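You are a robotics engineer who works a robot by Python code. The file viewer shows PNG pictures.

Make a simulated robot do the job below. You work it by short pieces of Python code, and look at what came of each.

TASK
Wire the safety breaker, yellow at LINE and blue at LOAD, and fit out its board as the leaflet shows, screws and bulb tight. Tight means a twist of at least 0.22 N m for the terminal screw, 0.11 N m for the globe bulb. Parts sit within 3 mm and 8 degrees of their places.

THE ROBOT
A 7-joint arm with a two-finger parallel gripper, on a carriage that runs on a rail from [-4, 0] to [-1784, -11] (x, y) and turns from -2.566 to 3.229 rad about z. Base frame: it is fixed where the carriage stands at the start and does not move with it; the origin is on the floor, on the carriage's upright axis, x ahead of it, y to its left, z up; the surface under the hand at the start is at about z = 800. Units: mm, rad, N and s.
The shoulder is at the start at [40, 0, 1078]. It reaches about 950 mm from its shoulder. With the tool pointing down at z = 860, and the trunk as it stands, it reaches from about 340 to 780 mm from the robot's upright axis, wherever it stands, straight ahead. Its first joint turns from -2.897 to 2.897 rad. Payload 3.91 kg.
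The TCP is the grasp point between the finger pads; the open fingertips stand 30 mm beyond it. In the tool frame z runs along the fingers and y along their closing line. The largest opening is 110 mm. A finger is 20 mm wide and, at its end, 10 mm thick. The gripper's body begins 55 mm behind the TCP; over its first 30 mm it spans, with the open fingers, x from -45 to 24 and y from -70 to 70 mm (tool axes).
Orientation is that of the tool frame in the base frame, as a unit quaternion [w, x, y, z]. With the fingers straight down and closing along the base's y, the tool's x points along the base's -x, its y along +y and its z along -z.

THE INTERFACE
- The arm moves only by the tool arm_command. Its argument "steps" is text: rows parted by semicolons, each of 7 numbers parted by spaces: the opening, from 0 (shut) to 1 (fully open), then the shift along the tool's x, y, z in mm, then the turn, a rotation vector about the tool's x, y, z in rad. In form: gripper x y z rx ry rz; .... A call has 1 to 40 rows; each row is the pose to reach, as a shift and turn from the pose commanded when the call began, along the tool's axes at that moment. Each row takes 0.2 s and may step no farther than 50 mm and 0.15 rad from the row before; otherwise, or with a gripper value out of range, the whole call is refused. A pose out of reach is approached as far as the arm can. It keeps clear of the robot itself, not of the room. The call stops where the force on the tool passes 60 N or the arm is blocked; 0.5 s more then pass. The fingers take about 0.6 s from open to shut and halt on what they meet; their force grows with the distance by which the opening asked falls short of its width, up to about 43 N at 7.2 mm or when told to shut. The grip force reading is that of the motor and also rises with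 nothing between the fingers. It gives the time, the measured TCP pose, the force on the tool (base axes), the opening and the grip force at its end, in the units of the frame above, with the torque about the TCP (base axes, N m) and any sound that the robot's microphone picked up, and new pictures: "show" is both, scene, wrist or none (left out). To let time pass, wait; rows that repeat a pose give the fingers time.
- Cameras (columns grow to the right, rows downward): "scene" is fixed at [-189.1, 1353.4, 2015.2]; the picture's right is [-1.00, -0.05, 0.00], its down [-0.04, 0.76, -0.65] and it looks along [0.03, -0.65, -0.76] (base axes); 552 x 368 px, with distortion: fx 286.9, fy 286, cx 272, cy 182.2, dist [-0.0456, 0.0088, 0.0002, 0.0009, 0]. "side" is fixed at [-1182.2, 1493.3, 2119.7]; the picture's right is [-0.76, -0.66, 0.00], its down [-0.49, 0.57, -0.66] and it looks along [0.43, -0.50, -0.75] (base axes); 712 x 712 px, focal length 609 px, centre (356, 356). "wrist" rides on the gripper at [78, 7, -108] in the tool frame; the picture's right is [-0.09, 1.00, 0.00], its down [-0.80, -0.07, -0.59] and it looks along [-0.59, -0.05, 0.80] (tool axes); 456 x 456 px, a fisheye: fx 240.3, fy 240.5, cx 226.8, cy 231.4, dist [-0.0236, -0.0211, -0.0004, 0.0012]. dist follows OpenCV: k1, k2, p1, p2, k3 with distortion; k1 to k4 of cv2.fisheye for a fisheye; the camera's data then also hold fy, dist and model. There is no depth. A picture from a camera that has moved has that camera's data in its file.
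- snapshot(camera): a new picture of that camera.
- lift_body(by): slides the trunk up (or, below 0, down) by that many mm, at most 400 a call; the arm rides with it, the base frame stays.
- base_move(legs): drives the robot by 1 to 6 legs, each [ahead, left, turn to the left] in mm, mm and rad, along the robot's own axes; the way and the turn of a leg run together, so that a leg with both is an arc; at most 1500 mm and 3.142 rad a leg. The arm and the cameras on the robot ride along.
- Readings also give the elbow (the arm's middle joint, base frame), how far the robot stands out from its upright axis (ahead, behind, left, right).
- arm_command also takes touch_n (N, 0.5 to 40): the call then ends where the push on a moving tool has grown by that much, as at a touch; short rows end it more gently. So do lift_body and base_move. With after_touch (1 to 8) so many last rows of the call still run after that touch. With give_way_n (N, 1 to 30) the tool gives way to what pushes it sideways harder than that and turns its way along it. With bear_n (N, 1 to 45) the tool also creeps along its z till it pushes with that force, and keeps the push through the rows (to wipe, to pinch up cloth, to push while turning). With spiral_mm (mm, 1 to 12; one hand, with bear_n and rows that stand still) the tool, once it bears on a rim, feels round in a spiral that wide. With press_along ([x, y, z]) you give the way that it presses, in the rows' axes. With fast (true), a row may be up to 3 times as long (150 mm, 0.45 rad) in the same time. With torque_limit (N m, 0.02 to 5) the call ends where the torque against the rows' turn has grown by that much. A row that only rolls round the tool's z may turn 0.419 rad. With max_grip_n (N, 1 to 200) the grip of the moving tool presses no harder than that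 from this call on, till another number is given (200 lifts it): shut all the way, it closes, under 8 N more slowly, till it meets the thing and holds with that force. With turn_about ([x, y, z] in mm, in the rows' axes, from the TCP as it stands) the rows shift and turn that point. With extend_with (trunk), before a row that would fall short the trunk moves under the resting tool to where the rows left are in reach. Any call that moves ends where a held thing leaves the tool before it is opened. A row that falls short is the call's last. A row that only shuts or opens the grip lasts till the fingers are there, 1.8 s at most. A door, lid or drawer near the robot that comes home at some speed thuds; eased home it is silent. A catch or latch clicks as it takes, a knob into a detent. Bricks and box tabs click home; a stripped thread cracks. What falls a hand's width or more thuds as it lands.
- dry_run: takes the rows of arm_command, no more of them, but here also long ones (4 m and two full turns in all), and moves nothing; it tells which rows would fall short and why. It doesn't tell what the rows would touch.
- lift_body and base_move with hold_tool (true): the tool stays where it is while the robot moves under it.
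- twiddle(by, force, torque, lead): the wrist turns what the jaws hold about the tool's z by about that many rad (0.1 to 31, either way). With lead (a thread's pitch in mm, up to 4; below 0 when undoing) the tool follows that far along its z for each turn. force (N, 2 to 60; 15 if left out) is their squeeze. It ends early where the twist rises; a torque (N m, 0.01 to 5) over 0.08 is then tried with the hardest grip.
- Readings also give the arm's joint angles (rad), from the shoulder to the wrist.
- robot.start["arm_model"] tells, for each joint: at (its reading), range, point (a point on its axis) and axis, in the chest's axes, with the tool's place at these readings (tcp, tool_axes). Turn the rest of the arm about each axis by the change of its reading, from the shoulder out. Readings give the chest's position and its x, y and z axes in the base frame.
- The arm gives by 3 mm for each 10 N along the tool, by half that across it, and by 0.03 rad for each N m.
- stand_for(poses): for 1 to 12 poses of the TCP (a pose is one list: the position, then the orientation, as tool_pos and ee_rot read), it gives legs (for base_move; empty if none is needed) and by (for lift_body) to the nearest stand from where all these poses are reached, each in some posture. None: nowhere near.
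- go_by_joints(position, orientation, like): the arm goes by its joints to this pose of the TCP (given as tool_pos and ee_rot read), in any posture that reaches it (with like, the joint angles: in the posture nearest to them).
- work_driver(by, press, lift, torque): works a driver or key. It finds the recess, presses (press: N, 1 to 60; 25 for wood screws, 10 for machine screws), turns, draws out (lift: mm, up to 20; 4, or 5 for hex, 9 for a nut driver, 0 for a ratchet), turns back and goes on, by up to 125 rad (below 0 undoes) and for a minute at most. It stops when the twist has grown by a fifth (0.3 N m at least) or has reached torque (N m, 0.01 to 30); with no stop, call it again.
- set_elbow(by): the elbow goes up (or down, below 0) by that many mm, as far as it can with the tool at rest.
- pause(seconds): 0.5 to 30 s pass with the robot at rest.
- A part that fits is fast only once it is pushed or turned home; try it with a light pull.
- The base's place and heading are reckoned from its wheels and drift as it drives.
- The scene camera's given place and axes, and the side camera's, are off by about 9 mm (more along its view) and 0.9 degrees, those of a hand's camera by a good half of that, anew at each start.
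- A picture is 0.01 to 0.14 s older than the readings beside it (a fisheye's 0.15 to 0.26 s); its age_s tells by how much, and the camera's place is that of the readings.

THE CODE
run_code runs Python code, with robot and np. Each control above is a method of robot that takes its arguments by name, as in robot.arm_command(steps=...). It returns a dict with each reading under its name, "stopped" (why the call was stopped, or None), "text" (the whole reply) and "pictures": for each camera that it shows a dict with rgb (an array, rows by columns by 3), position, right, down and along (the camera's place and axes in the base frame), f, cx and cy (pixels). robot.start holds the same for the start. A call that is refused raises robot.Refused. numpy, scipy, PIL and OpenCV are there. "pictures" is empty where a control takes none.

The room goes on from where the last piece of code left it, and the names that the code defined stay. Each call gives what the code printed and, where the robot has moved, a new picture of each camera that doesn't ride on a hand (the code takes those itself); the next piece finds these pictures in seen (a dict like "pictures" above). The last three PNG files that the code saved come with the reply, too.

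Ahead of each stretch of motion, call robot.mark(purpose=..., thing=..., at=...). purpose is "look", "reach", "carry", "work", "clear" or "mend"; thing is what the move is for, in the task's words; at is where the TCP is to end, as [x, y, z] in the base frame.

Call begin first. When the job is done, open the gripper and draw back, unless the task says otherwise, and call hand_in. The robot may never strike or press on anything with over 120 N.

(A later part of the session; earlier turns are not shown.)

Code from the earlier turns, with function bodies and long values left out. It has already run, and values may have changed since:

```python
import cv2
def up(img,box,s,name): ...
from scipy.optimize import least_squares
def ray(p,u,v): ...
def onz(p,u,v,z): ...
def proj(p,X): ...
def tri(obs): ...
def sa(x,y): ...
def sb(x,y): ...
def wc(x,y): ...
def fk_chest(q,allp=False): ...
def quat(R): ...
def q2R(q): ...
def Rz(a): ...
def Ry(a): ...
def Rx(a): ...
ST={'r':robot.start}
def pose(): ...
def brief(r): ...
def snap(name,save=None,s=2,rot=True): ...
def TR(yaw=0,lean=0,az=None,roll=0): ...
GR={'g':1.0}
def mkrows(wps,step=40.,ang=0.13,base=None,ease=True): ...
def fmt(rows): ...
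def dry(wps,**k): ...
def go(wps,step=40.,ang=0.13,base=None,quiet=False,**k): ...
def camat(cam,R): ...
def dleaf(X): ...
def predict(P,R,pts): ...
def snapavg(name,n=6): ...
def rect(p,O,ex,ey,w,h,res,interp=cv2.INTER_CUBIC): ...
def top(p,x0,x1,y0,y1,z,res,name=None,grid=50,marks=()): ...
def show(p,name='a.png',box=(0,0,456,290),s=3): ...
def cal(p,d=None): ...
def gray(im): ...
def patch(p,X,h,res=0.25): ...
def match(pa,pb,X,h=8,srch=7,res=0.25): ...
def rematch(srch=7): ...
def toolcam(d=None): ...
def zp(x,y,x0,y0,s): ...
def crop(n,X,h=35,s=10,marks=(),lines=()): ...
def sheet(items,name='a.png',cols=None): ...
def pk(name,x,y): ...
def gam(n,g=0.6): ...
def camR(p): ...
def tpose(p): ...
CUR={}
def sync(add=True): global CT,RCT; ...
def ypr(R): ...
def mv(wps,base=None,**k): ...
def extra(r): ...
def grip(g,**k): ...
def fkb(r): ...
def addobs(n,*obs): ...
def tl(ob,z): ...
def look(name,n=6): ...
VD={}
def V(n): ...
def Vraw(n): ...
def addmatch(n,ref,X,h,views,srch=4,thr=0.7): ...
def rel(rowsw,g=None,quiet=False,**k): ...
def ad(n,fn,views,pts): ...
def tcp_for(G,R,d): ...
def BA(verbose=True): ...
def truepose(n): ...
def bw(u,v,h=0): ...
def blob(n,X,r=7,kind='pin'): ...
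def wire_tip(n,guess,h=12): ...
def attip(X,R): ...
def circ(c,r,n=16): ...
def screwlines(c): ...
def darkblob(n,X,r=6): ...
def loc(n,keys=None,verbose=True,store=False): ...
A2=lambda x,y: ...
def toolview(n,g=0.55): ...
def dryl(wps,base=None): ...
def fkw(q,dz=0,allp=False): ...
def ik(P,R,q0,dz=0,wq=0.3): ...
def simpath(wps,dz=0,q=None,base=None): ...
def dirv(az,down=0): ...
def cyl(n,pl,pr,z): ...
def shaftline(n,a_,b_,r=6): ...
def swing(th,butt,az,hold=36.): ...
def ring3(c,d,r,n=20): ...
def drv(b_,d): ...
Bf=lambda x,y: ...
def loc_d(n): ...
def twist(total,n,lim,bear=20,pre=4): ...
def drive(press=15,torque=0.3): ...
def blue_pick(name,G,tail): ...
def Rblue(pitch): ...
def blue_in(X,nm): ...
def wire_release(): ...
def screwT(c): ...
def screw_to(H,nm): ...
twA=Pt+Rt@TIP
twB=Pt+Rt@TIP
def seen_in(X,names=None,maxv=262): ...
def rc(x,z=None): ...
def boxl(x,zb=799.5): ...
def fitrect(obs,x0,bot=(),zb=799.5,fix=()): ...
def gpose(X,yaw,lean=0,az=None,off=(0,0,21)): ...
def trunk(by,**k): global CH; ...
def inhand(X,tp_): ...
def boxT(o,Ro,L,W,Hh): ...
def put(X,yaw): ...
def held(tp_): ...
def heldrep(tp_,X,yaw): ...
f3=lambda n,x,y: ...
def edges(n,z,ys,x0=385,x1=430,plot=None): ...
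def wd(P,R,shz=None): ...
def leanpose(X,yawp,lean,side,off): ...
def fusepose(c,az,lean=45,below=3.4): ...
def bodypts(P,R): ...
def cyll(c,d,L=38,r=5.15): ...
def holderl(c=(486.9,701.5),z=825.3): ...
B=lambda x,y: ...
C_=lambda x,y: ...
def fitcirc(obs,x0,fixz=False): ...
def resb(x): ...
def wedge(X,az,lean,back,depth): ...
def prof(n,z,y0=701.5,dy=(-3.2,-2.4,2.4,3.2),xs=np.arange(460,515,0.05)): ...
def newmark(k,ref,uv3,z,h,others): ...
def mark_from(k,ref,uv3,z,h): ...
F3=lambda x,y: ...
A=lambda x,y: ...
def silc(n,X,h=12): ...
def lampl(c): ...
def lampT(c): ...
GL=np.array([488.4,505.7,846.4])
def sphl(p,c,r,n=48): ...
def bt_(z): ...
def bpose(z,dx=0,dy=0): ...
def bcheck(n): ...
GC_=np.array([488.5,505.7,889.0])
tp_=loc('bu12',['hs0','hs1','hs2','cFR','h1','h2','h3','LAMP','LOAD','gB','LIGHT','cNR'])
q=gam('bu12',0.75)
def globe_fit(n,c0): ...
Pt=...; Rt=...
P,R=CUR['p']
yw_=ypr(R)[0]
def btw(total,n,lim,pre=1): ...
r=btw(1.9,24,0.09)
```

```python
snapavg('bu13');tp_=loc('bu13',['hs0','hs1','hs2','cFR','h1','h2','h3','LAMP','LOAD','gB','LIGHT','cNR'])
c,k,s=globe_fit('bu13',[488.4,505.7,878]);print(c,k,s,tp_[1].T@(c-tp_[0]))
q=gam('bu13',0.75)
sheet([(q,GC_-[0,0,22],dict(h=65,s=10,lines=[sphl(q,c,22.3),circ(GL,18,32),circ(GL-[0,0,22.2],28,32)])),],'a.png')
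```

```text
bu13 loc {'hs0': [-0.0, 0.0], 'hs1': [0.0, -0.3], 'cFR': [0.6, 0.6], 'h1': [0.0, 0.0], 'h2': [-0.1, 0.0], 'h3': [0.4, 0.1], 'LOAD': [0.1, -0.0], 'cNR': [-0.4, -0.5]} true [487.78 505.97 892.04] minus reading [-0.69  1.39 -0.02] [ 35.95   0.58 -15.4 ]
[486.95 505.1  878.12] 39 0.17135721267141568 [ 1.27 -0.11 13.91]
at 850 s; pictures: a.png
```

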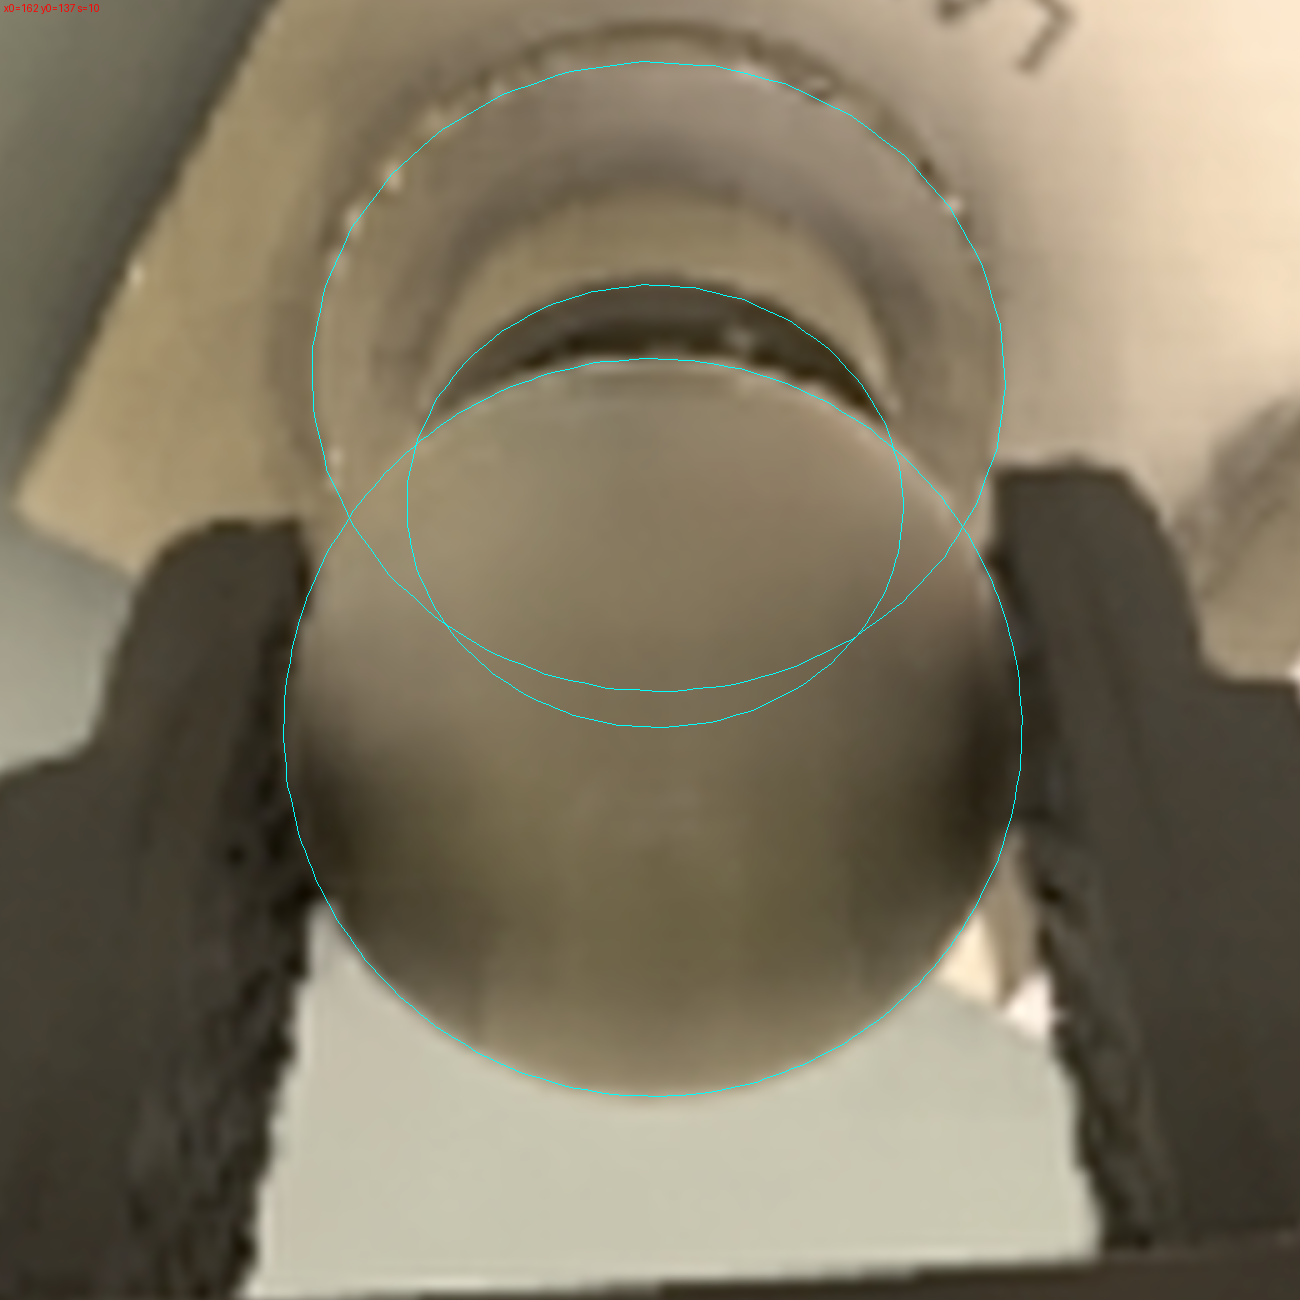

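```python
def bback(a,n):
    rows=[[0.47,0,0,0,0,0,0],[0.5,0,0,0,0,0,0]]+[[0.5,0,0,0,0,0,-a*(i+1)/n] for i in range(n)]+[[0.46,0,0,0,0,0,-a],[0.3,0,0,0,0,0,-a]]
    r=robot.arm_command(steps=fmt(rows));GR['g']=0.3;ST['r']=r;P,R=sync()
    print('t',r['clock'],'P',P,ypr(R),'F',r['wrist_force'],'T',r['torque'],'w',r['gripper_width'],r['finger_force'],'j7',r['joint angles'][6]);extra(r);return r
r=bback(3.1,9)
r=btw(3.1,39,0.09)
```

```text
t 854.6 P [487.95 505.63 890.96] [-147.66    0.33   16.97] F [0.1, -0.4, 0.4] T [-0.03, -0.02, 0.01] w 42.7 12.0 j7 -0.136
  > mean force: [0.35, 0.05, 0.12]
t 858.4 P [488.72 506.63 892.1 ] rolled 0.697 F [-0.2, -0.3, -0.2] T [0.0, -0.06, -0.01] w 42.9 11.7 j7 0.522
  STOP: stopped in row 11: the torque grew by the amount asked; the commanded pose is now the measured one
  > stopped in row 11: the torque grew by the amount asked; the commanded pose is now the measured one
at 858 s; pictures: scene, side
```

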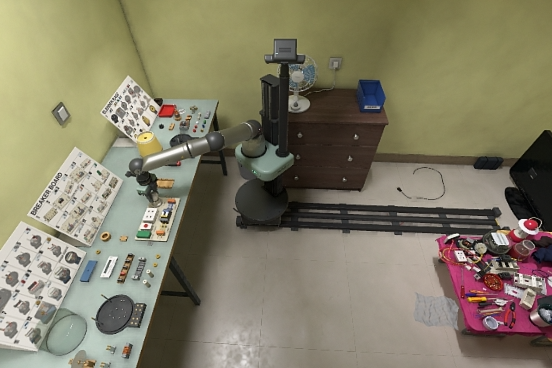

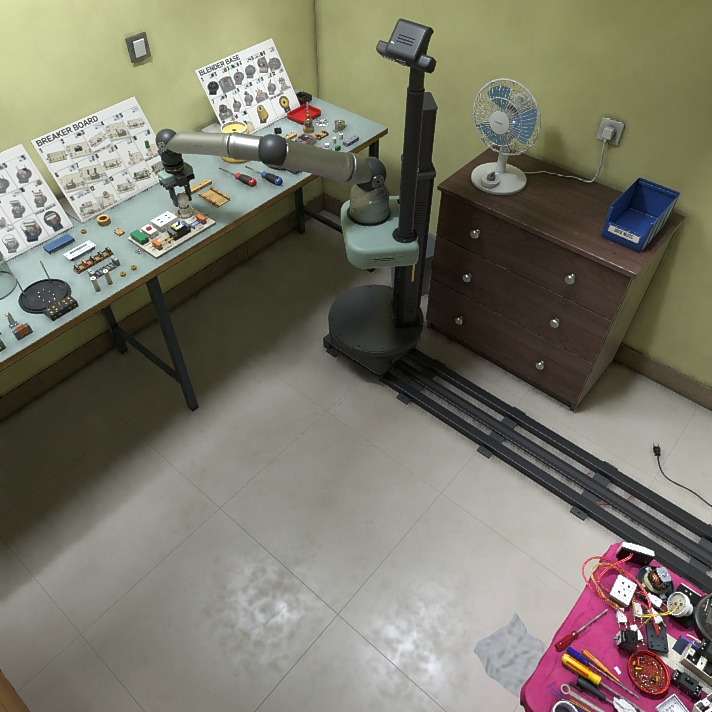

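```python
r=btw(0.8,39,0.15)
```

```text
t 867.0 P [489.66 504.46 890.26] rolled 0.790 F [0.3, -0.2, 0.1] T [-0.01, 0.03, 0.03] w 42.9 13.0 j7 1.281
at 867 s; pictures: scene, side
```

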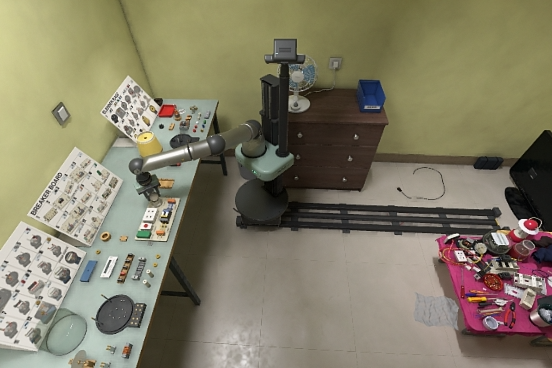

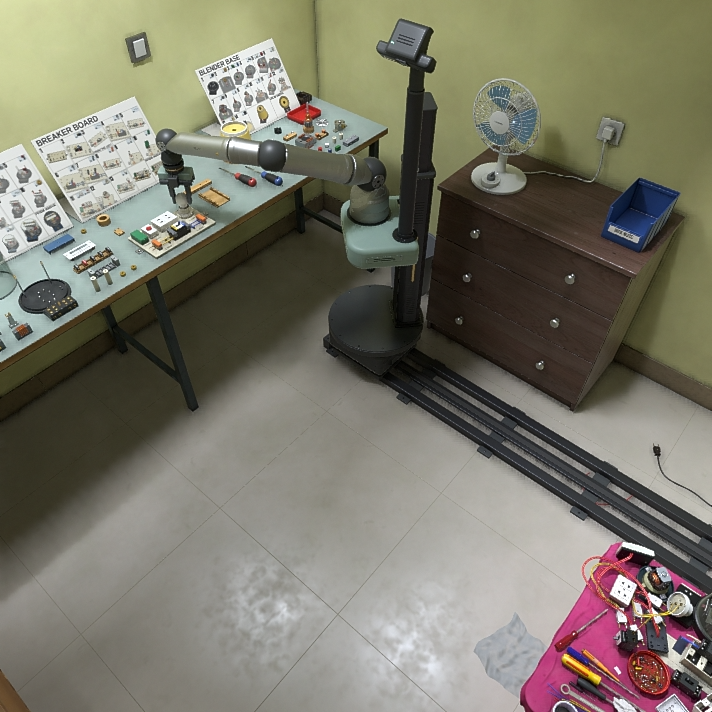

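```python
def trest(n=6):
    T=np.array([robot.pause(seconds=0.5)['torque'] for i in range(n)]);print('T mean',T.mean(0).round(3).tolist(),'sd',T.std(0).round(3).tolist());return T
print(robot.snapshot(camera='wrist').keys())
def bview(n):
    snapavg(n);tp_=loc(n,['hs0','hs1','hs2','hs3','cFR','h1','h2','h3','LAMP','LOAD','gB','LIGHT','cNR'])
    c,k,s=globe_fit(n,[488.4,505.7,877.5]);print(c,k,s,tp_[1].T@(c-tp_[0]))
    q=gam(n,0.75)
    sheet([(q,GC_-[0,0,22],dict(h=65,s=10,lines=[sphl(q,c,22.3),circ(GL,18,32),circ(GL-[0,0,22.2],28,32)])),],'a.png')
bview('bu14')
```

```text
dict_keys(['stopped', 'text', 'taken', 'pictures'])
bu14 loc {'hs3': [2.7, 0.2], 'cFR': [-0.8, 0.1], 'h1': [-0.0, 0.1], 'cNR': [0.4, -0.6]} true [488.49 505.13 890.99] minus reading [-1.16  0.67  0.72] [127.44   0.25  30.02]
[488.12 506.07 877.77] 41 0.3434801275299876 [-0.98 -0.22 13.21]
at 867 s; pictures: a.png
```

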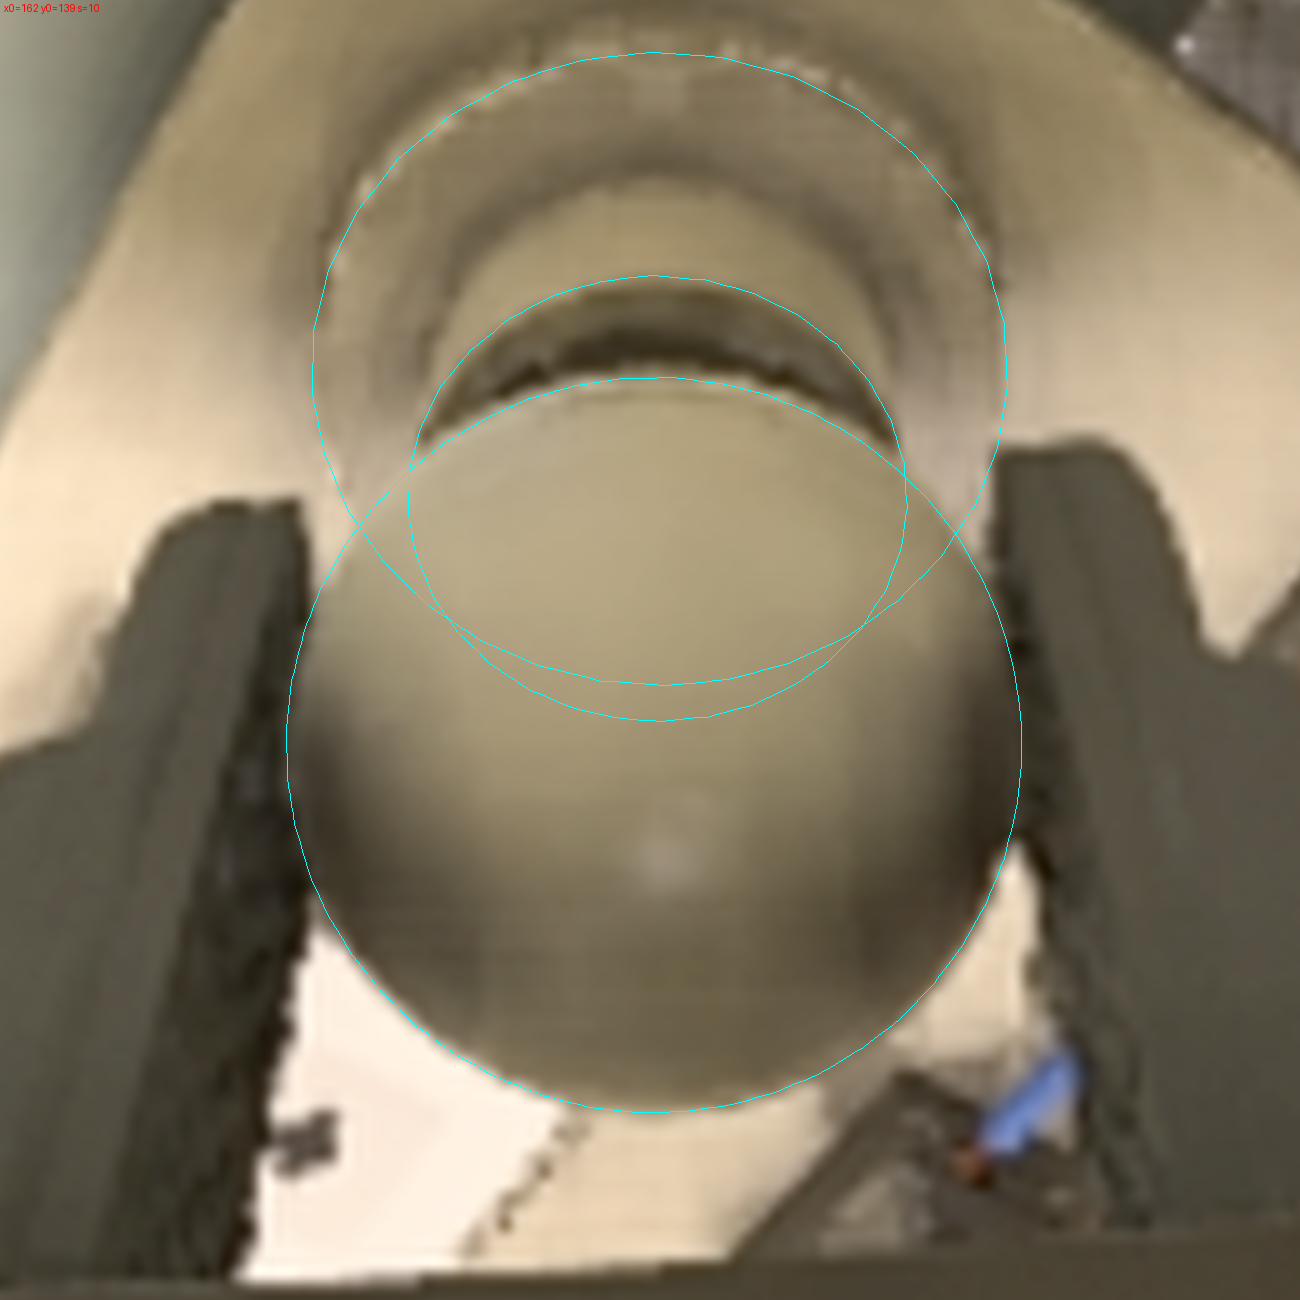

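```python
r=btw(1.55,31,0.14)
if not r['stopped']:bview('bu15')
```

```text
t 873.7 P [488.   506.   890.41] rolled 1.554 F [-0.2, -1.8, 2.5] T [-0.11, -0.01, 0.08] w 42.9 12.4 j7 2.787
bu15 loc {'cFR': [0.1, 0.1]} true [489.64 507.75 891.79] minus reading [1.63 1.75 1.38] [38.08  0.32 -4.65]
[490.27 508.   878.94] 40 0.33622025611088774 [-0.61 -0.15 12.86]
at 874 s; pictures: scene, side, a.png
```

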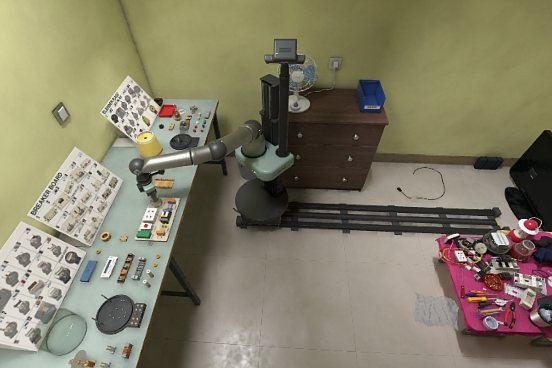

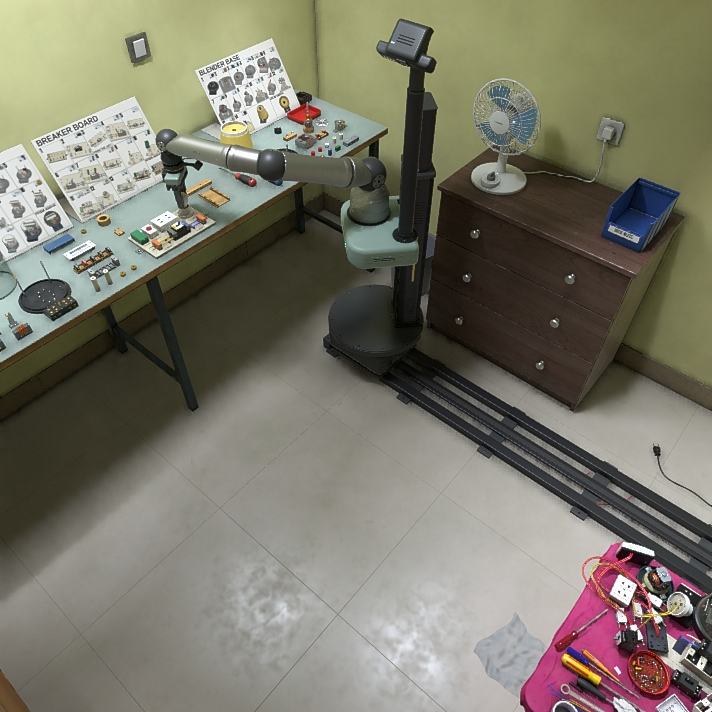

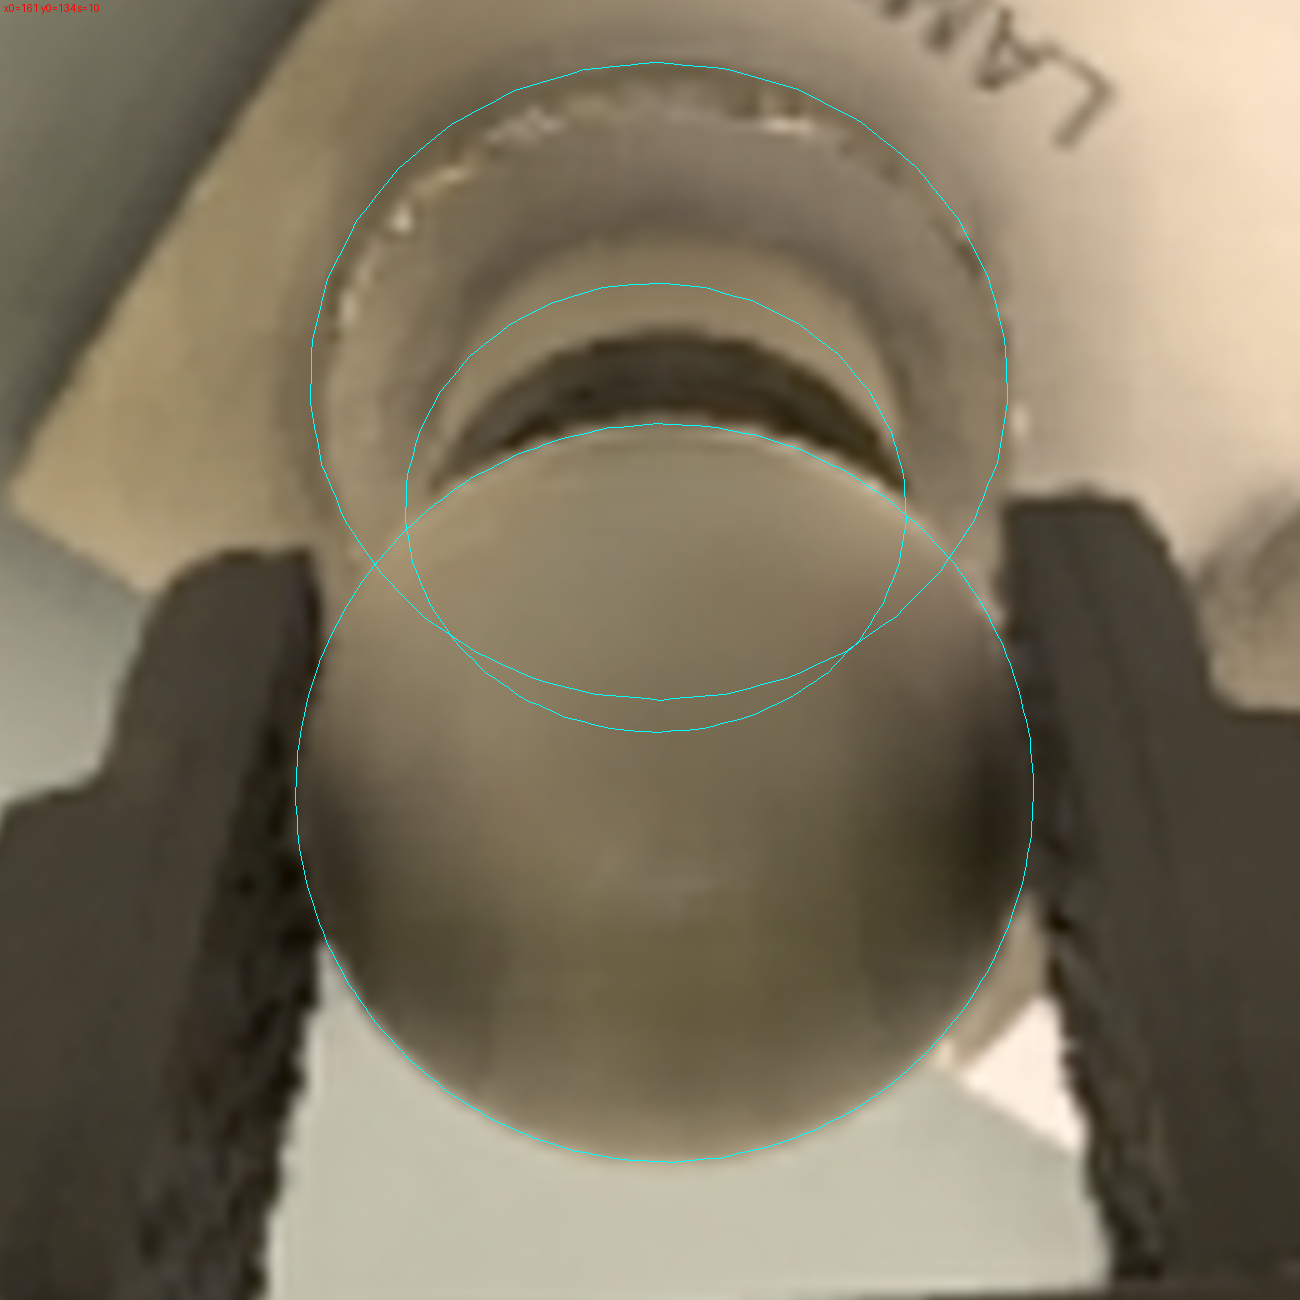

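```python
T=trest(5);VD['bu15']=np.zeros(6);sync()
```

```text
T mean [-0.09, -0.056, 0.02] sd [0.023, 0.03, 0.011]
at 876 s; pictures: scene, side
```

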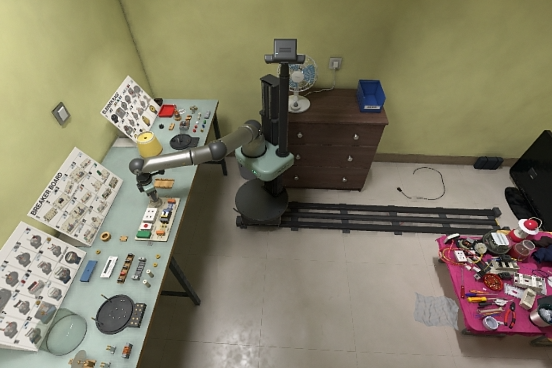

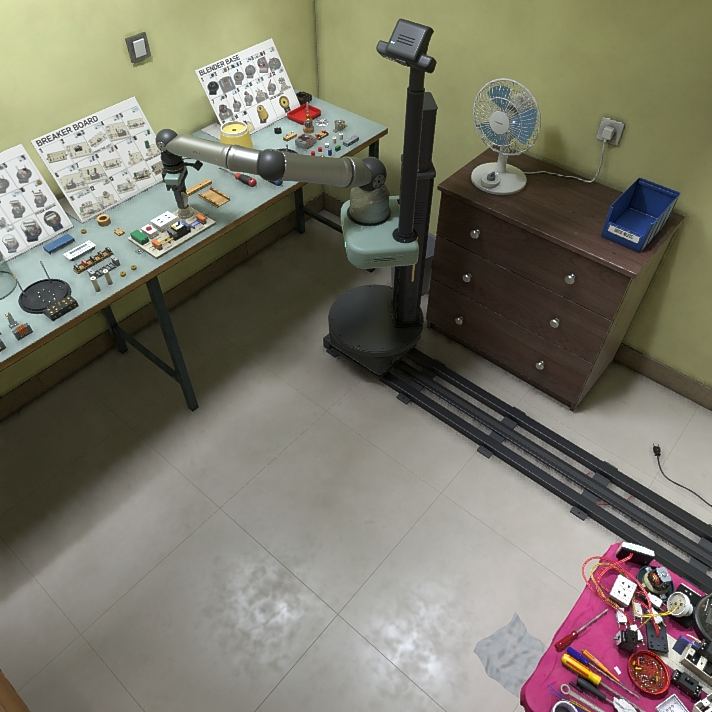

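```python
print(ST['r']['text'][:300])
snapavg('bu15b',10)
for n in ['bu11','bu13','bu15','bu15b']:
    tp_=loc(n,['hs0','hs1','h1','h2','h3','LOAD','cNR'])
    c,k,s=globe_fit(n,[488.4,505.7,878 if n!='bu11' else 885]);print('   globe',c,k,round(s,2),tp_[1].T@(c-tp_[0]))
show(gam('bu15b',0.75),'a.png',box=(0,0,456,300),s=3);show(gam('bu13',0.75),'b.png',box=(0,0,456,300),s=3)
```

```text
clock: 873.7
tool_pos: [488.5, 505.1, 890.3]
ee_rot: [0.003, -0.327, 0.945, -0.001]
wrist_force: [-0.2, -1.8, 2.5]
torque: [-0.11, -0.01, 0.08]
gripper_width: 42.9
finger_force: 12.4
joint angles: [-0.468, 1.182, -1.339, 1.04, -2.023, -1.574, 2.787]
elbow: [153.5, 363.5, 1074.1]
joints allow a turn 
bu11 loc {'hs0': [0.2, -0.0], 'h1': [-0.1, 0.0], 'h2': [-0.1, 0.1], 'h3': [0.0, -0.0], 'LOAD': [0.0, 0.1], 'cNR': [-0.1, -0.1]} true [488.14 505.91 900.01] minus reading [-0.45 -0.55  1.17] [46.14  0.13 72.79]
   globe [487.83 505.39 885.61] 46 0.23 [ 0.62 -0.16 14.39]
bu13 loc {'hs0': [0.0, 0.0], 'hs1': [0.1, -0.3], 'h1': [0.1, 0.1], 'h2': [0.0, 0.1], 'h3': [0.4, 0.2], 'LOAD': [0.1, 0.1], 'cNR': [-0.3, -0.4]} true [487.77 505.85 892.08] minus reading [-0.7   1.27  0.03] [ 35.94   0.57 -14.15]
   globe [486.84 504.9  878.31] 40 0.21 [ 1.4  -0.12 13.76]
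bu15 loc {} true [488.   506.   890.41] minus reading [0. 0. 0.] [38.07  0.31 -7.99]
   globe [488.85 506.36 877.33] 39 0.24 [-0.84 -0.19 13.09]
bu15b loc {'hs0': [3.8, -1.6], 'hs1': [-0.0, -0.1], 'h1': [-0.3, 0.1], 'h2': [-0.3, 0.1], 'h3': [0.0, 0.0], 'LOAD': [-0.0, 0.3], 'cNR': [-0.0, 0.0]} true [487.67 505.52 890.87] minus reading [-0.36 -0.51  0.4 ] [ 38.06   0.4  -14.71]
   globe [488.23 505.73 878.14] 39 0.25 [-0.51 -0.11 12.73]
at 876 s; pictures: a.png, b.png
```

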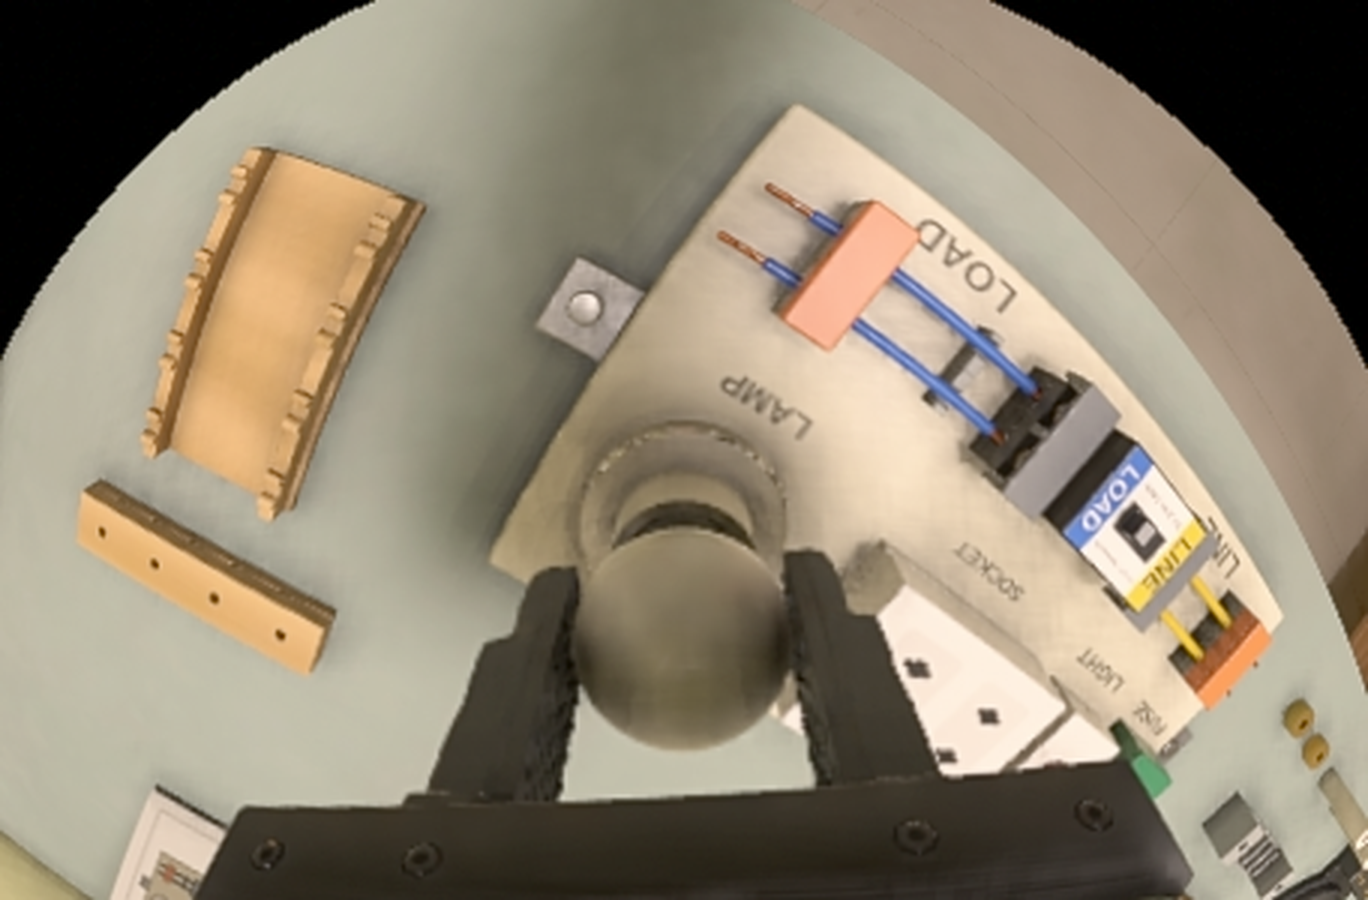

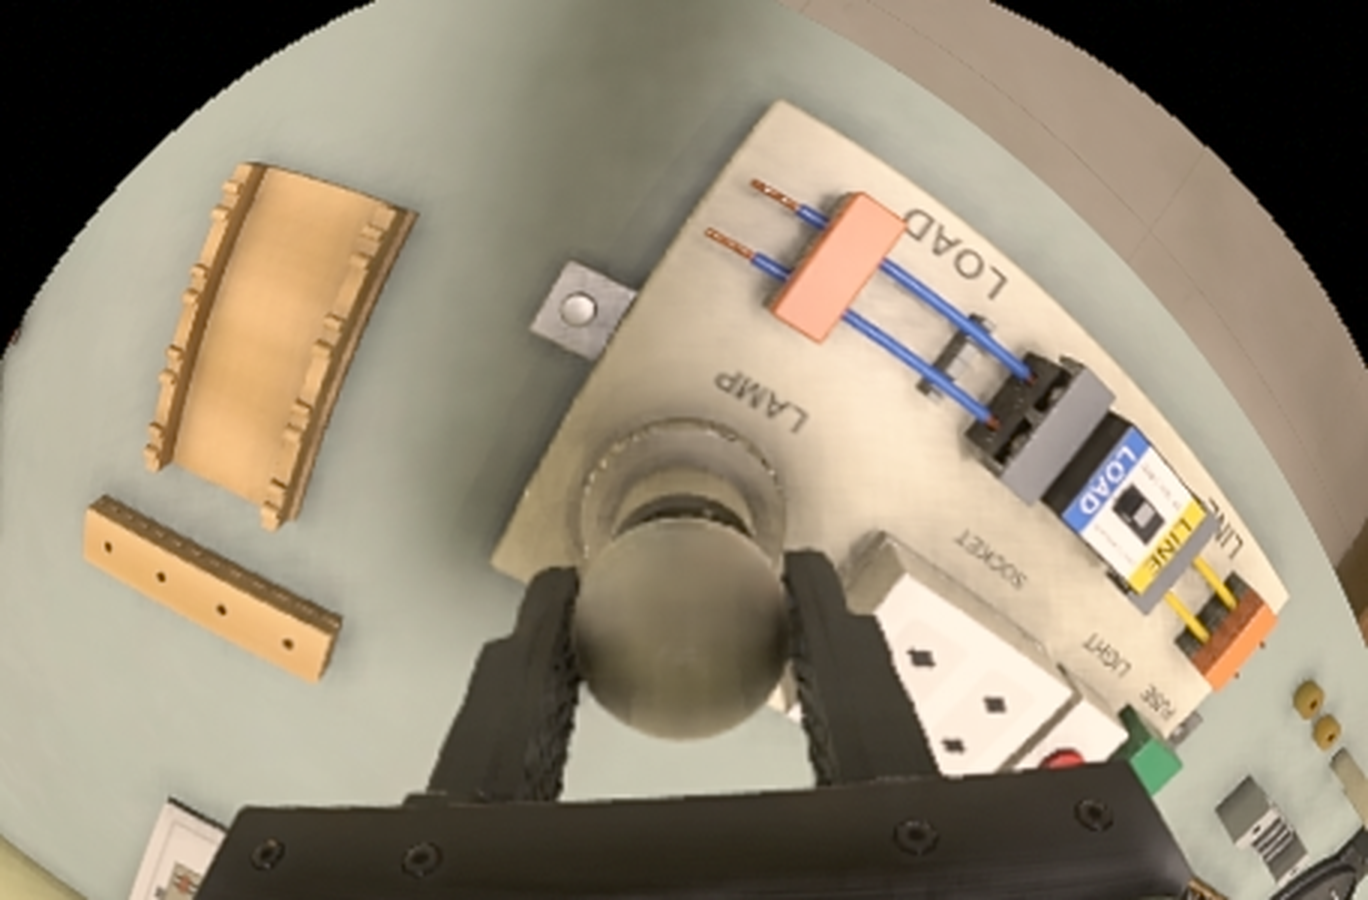

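```python
robot.mark(purpose='look',thing='globe bulb',at=(CUR['p'][0]+[0,0,2]).tolist())
r=robot.pause(seconds=1.0);print(r['mean force'])
r=rel([[0,0,0.55*k] for k in range(1,5)]+[[0,0,2.2]]*4)
snapavg('bu16',10)
tp_=loc('bu16',['hs1','h1','h2','h3','LOAD','cNR'])
c,k,s=globe_fit('bu16',[488.4,505.7,879]);print('   globe',c,k,round(s,2),tp_[1].T@(c-tp_[0]))
```

```text
[0.09, -2.17, 2.46]
t 879.5 P [488.29 506.19 890.5 ] ypr [ 37.99   0.22 -14.29] F [0.1, -2.2, -2.5] T [-0.06, -0.03, 0.0] w 42.9 gf 12.1
  > mean force: [-0.24, -0.5, -0.45]
bu16 loc {'hs1': [0.2, -0.3], 'h1': [-0.2, 0.1], 'h2': [-0.1, 0.0], 'h3': [0.1, 0.0], 'LOAD': [0.0, 0.0], 'cNR': [-0.1, 0.0]} true [487.98 505.43 890.92] minus reading [-0.31 -0.75  0.42] [ 38.02   0.24 -19.97]
   globe [488.65 505.71 878.  ] 40 0.27 [-0.67 -0.15 12.91]
at 879 s; pictures: scene, side
```

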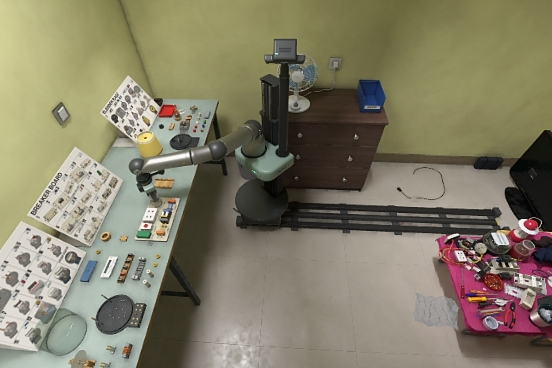

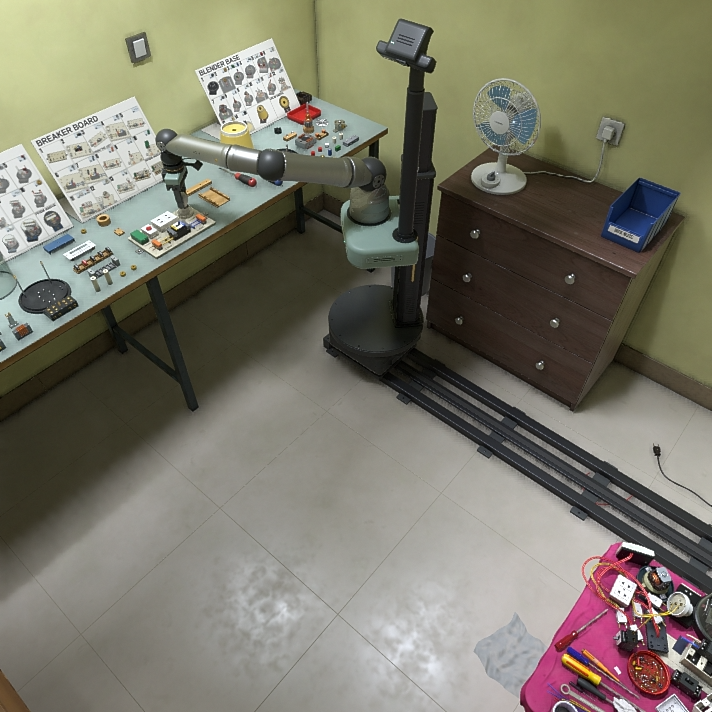

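```python
r=rel([[0,0,0.6*k] for k in range(1,5)]+[[0,0,2.4]]*4)
snapavg('bu17',10)
tp_=loc('bu17',['hs1','h1','h2','h3','LOAD','cNR'])
c,k,s=globe_fit('bu17',[488.4,505.7,879]);print('   globe',c,k,round(s,2),tp_[1].T@(c-tp_[0]))
sheet([(gam(n,0.7),[488.4,505.7,835],dict(h=45,s=8)) for n in ('bu16','bu17')],'a.png')
```

```text
t 881.1 P [488.23 506.37 891.41] ypr [38.01  0.23 36.4 ] F [-0.5, -0.7, -7.5] T [-0.01, 0.02, 0.02] w 42.9 gf 12.5
  > mean force: [-0.24, -0.62, -7.68]
bu17 loc {'hs1': [0.1, -0.5], 'h1': [-0.1, 0.1], 'h2': [-0.3, 0.0], 'h3': [0.1, 0.1], 'LOAD': [-0.0, 0.1], 'cNR': [0.0, -0.0]} true [488.41 505.72 891.76] minus reading [ 0.19 -0.65  0.35] [38.02  0.23 25.48]
   globe [488.98 505.94 878.68] 41 0.26 [-0.53 -0.16 13.07]
at 881 s; pictures: scene, side, a.png
```

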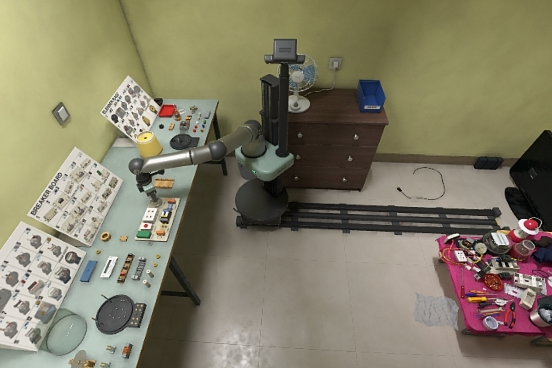

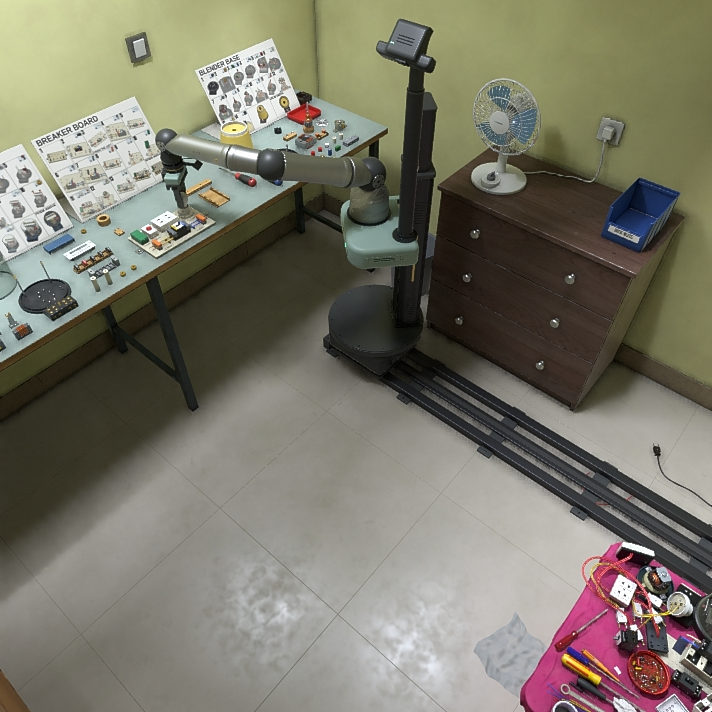

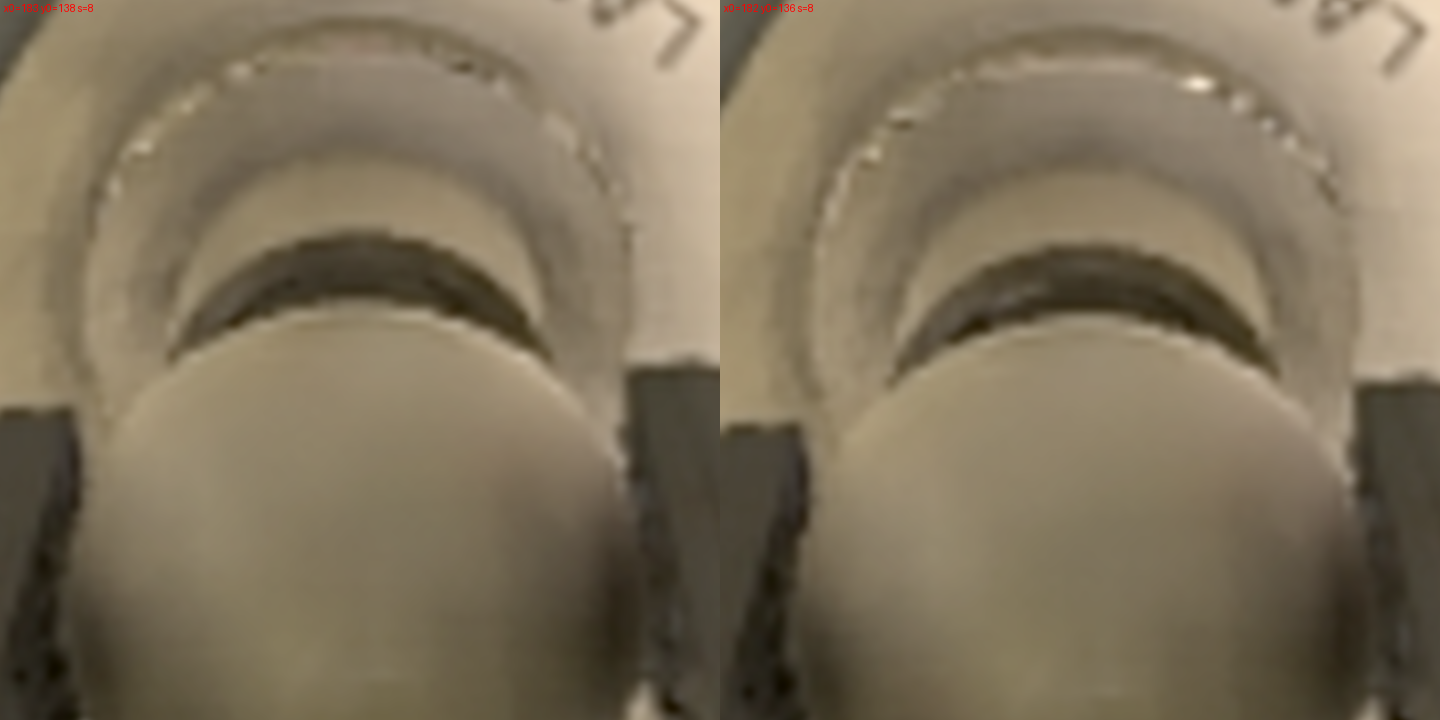

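```python
robot.mark(purpose='work',thing='globe bulb',at=[488.3,505.6,890.5])
def bback(a,n,sh=(0,0,0)):
    s=list(sh)
    rows=[[0.3,*s,0,0,0],[0.47,*s,0,0,0],[0.5,*s,0,0,0]]+[[0.5,*s,0,0,-a*(i+1)/n] for i in range(n)]+[[0.46,*s,0,0,-a],[0.3,*s,0,0,-a]]
    r=robot.arm_command(steps=fmt(rows));GR['g']=0.3;ST['r']=r;P,R=sync()
    print('t',r['clock'],'P',P,ypr(R),'F',r['wrist_force'],'T',r['torque'],'w',r['gripper_width'],r['finger_force'],'j7',r['joint angles'][6]);extra(r);return r
r=bback(2.4,7,(0,0,2.6))
r=btw(2.34,39,0.14)
snapavg('bu18',10)
tp_=loc('bu18',['hs1','h1','h2','h3','LOAD','cNR'])
c,k,s=globe_fit('bu18',[488.4,505.7,877.5]);print('   globe',c,k,round(s,2),tp_[1].T@(c-tp_[0]))
```

```text
t 885.6 P [488.35 505.72 893.06] [175.44   0.25   3.02] F [-0.2, 0.7, 2.2] T [-0.02, 0.03, 0.0] w 43.2 12.2 j7 0.478
  > mean force: [-0.16, 0.15, 0.19]
t 897.9 P [488.07 506.53 891.71] rolled 2.334 F [2.3, 1.3, 3.3] T [0.05, -0.11, 0.08] w 43.2 12.3 j7 2.728
bu18 loc {'h3': [0.3, -0.1]} true [485.04 510.55 890.52] minus reading [-3.03  4.03 -1.19] [41.71  0.37 29.27]
   globe [467.87 497.77 899.41] 27 0.64 [21.26  1.86 -9.03]
at 898 s; pictures: scene, side
```

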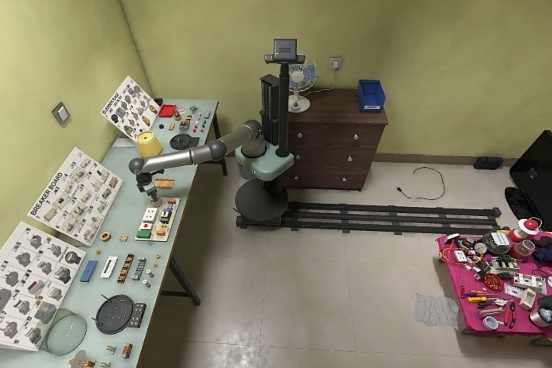

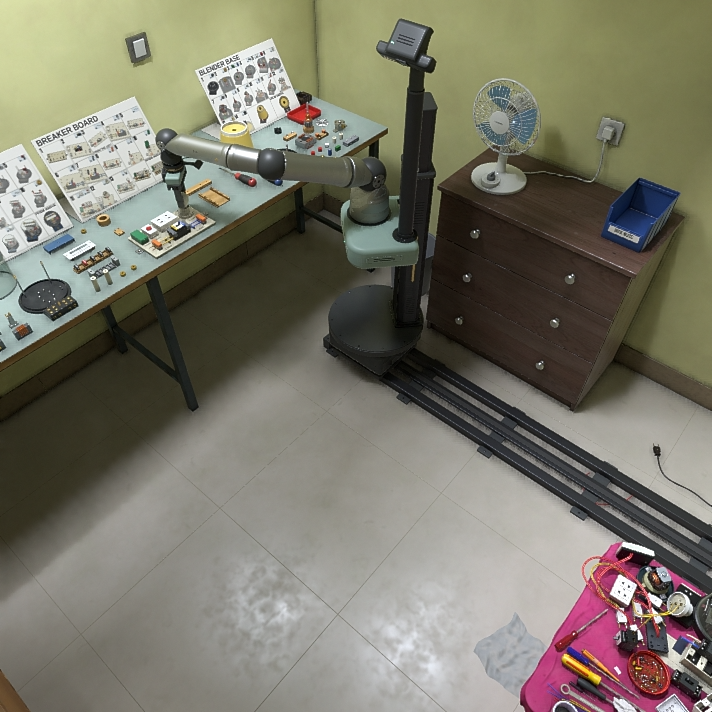

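```python
T=trest(6);print(T[:,2]);sync()
snapavg('bu18',10)
tp_=loc('bu18',['hs1','h1','h2','h3','LOAD','cNR'])
c,k,s=globe_fit('bu18',[488.4,505.7,877.5]);print('   globe',c,k,round(s,2),tp_[1].T@(c-tp_[0]))
sheet([(gam(n,0.7),[488.4,505.7,835],dict(h=45,s=8)) for n in ('bu16','bu18')],'a.png')
```

```text
T mean [0.01, -0.047, 0.048] sd [0.033, 0.02, 0.011]
[0.06 0.06 0.04 0.03 0.05 0.05]
bu18 loc {'hs1': [0.1, -0.5], 'h1': [-0.3, 0.0], 'h2': [-0.2, 0.0], 'h3': [0.1, 0.0], 'LOAD': [0.1, 0.2], 'cNR': [-0.0, -0.0]} true [488.15 505.78 892.3 ] minus reading [ 0.17 -0.73  0.67] [41.55  0.43 13.49]
   globe [486.99 504.56 878.2 ] 41 0.3 [ 1.77 -0.09 14.1 ]
at 901 s; pictures: scene, side, a.png
```

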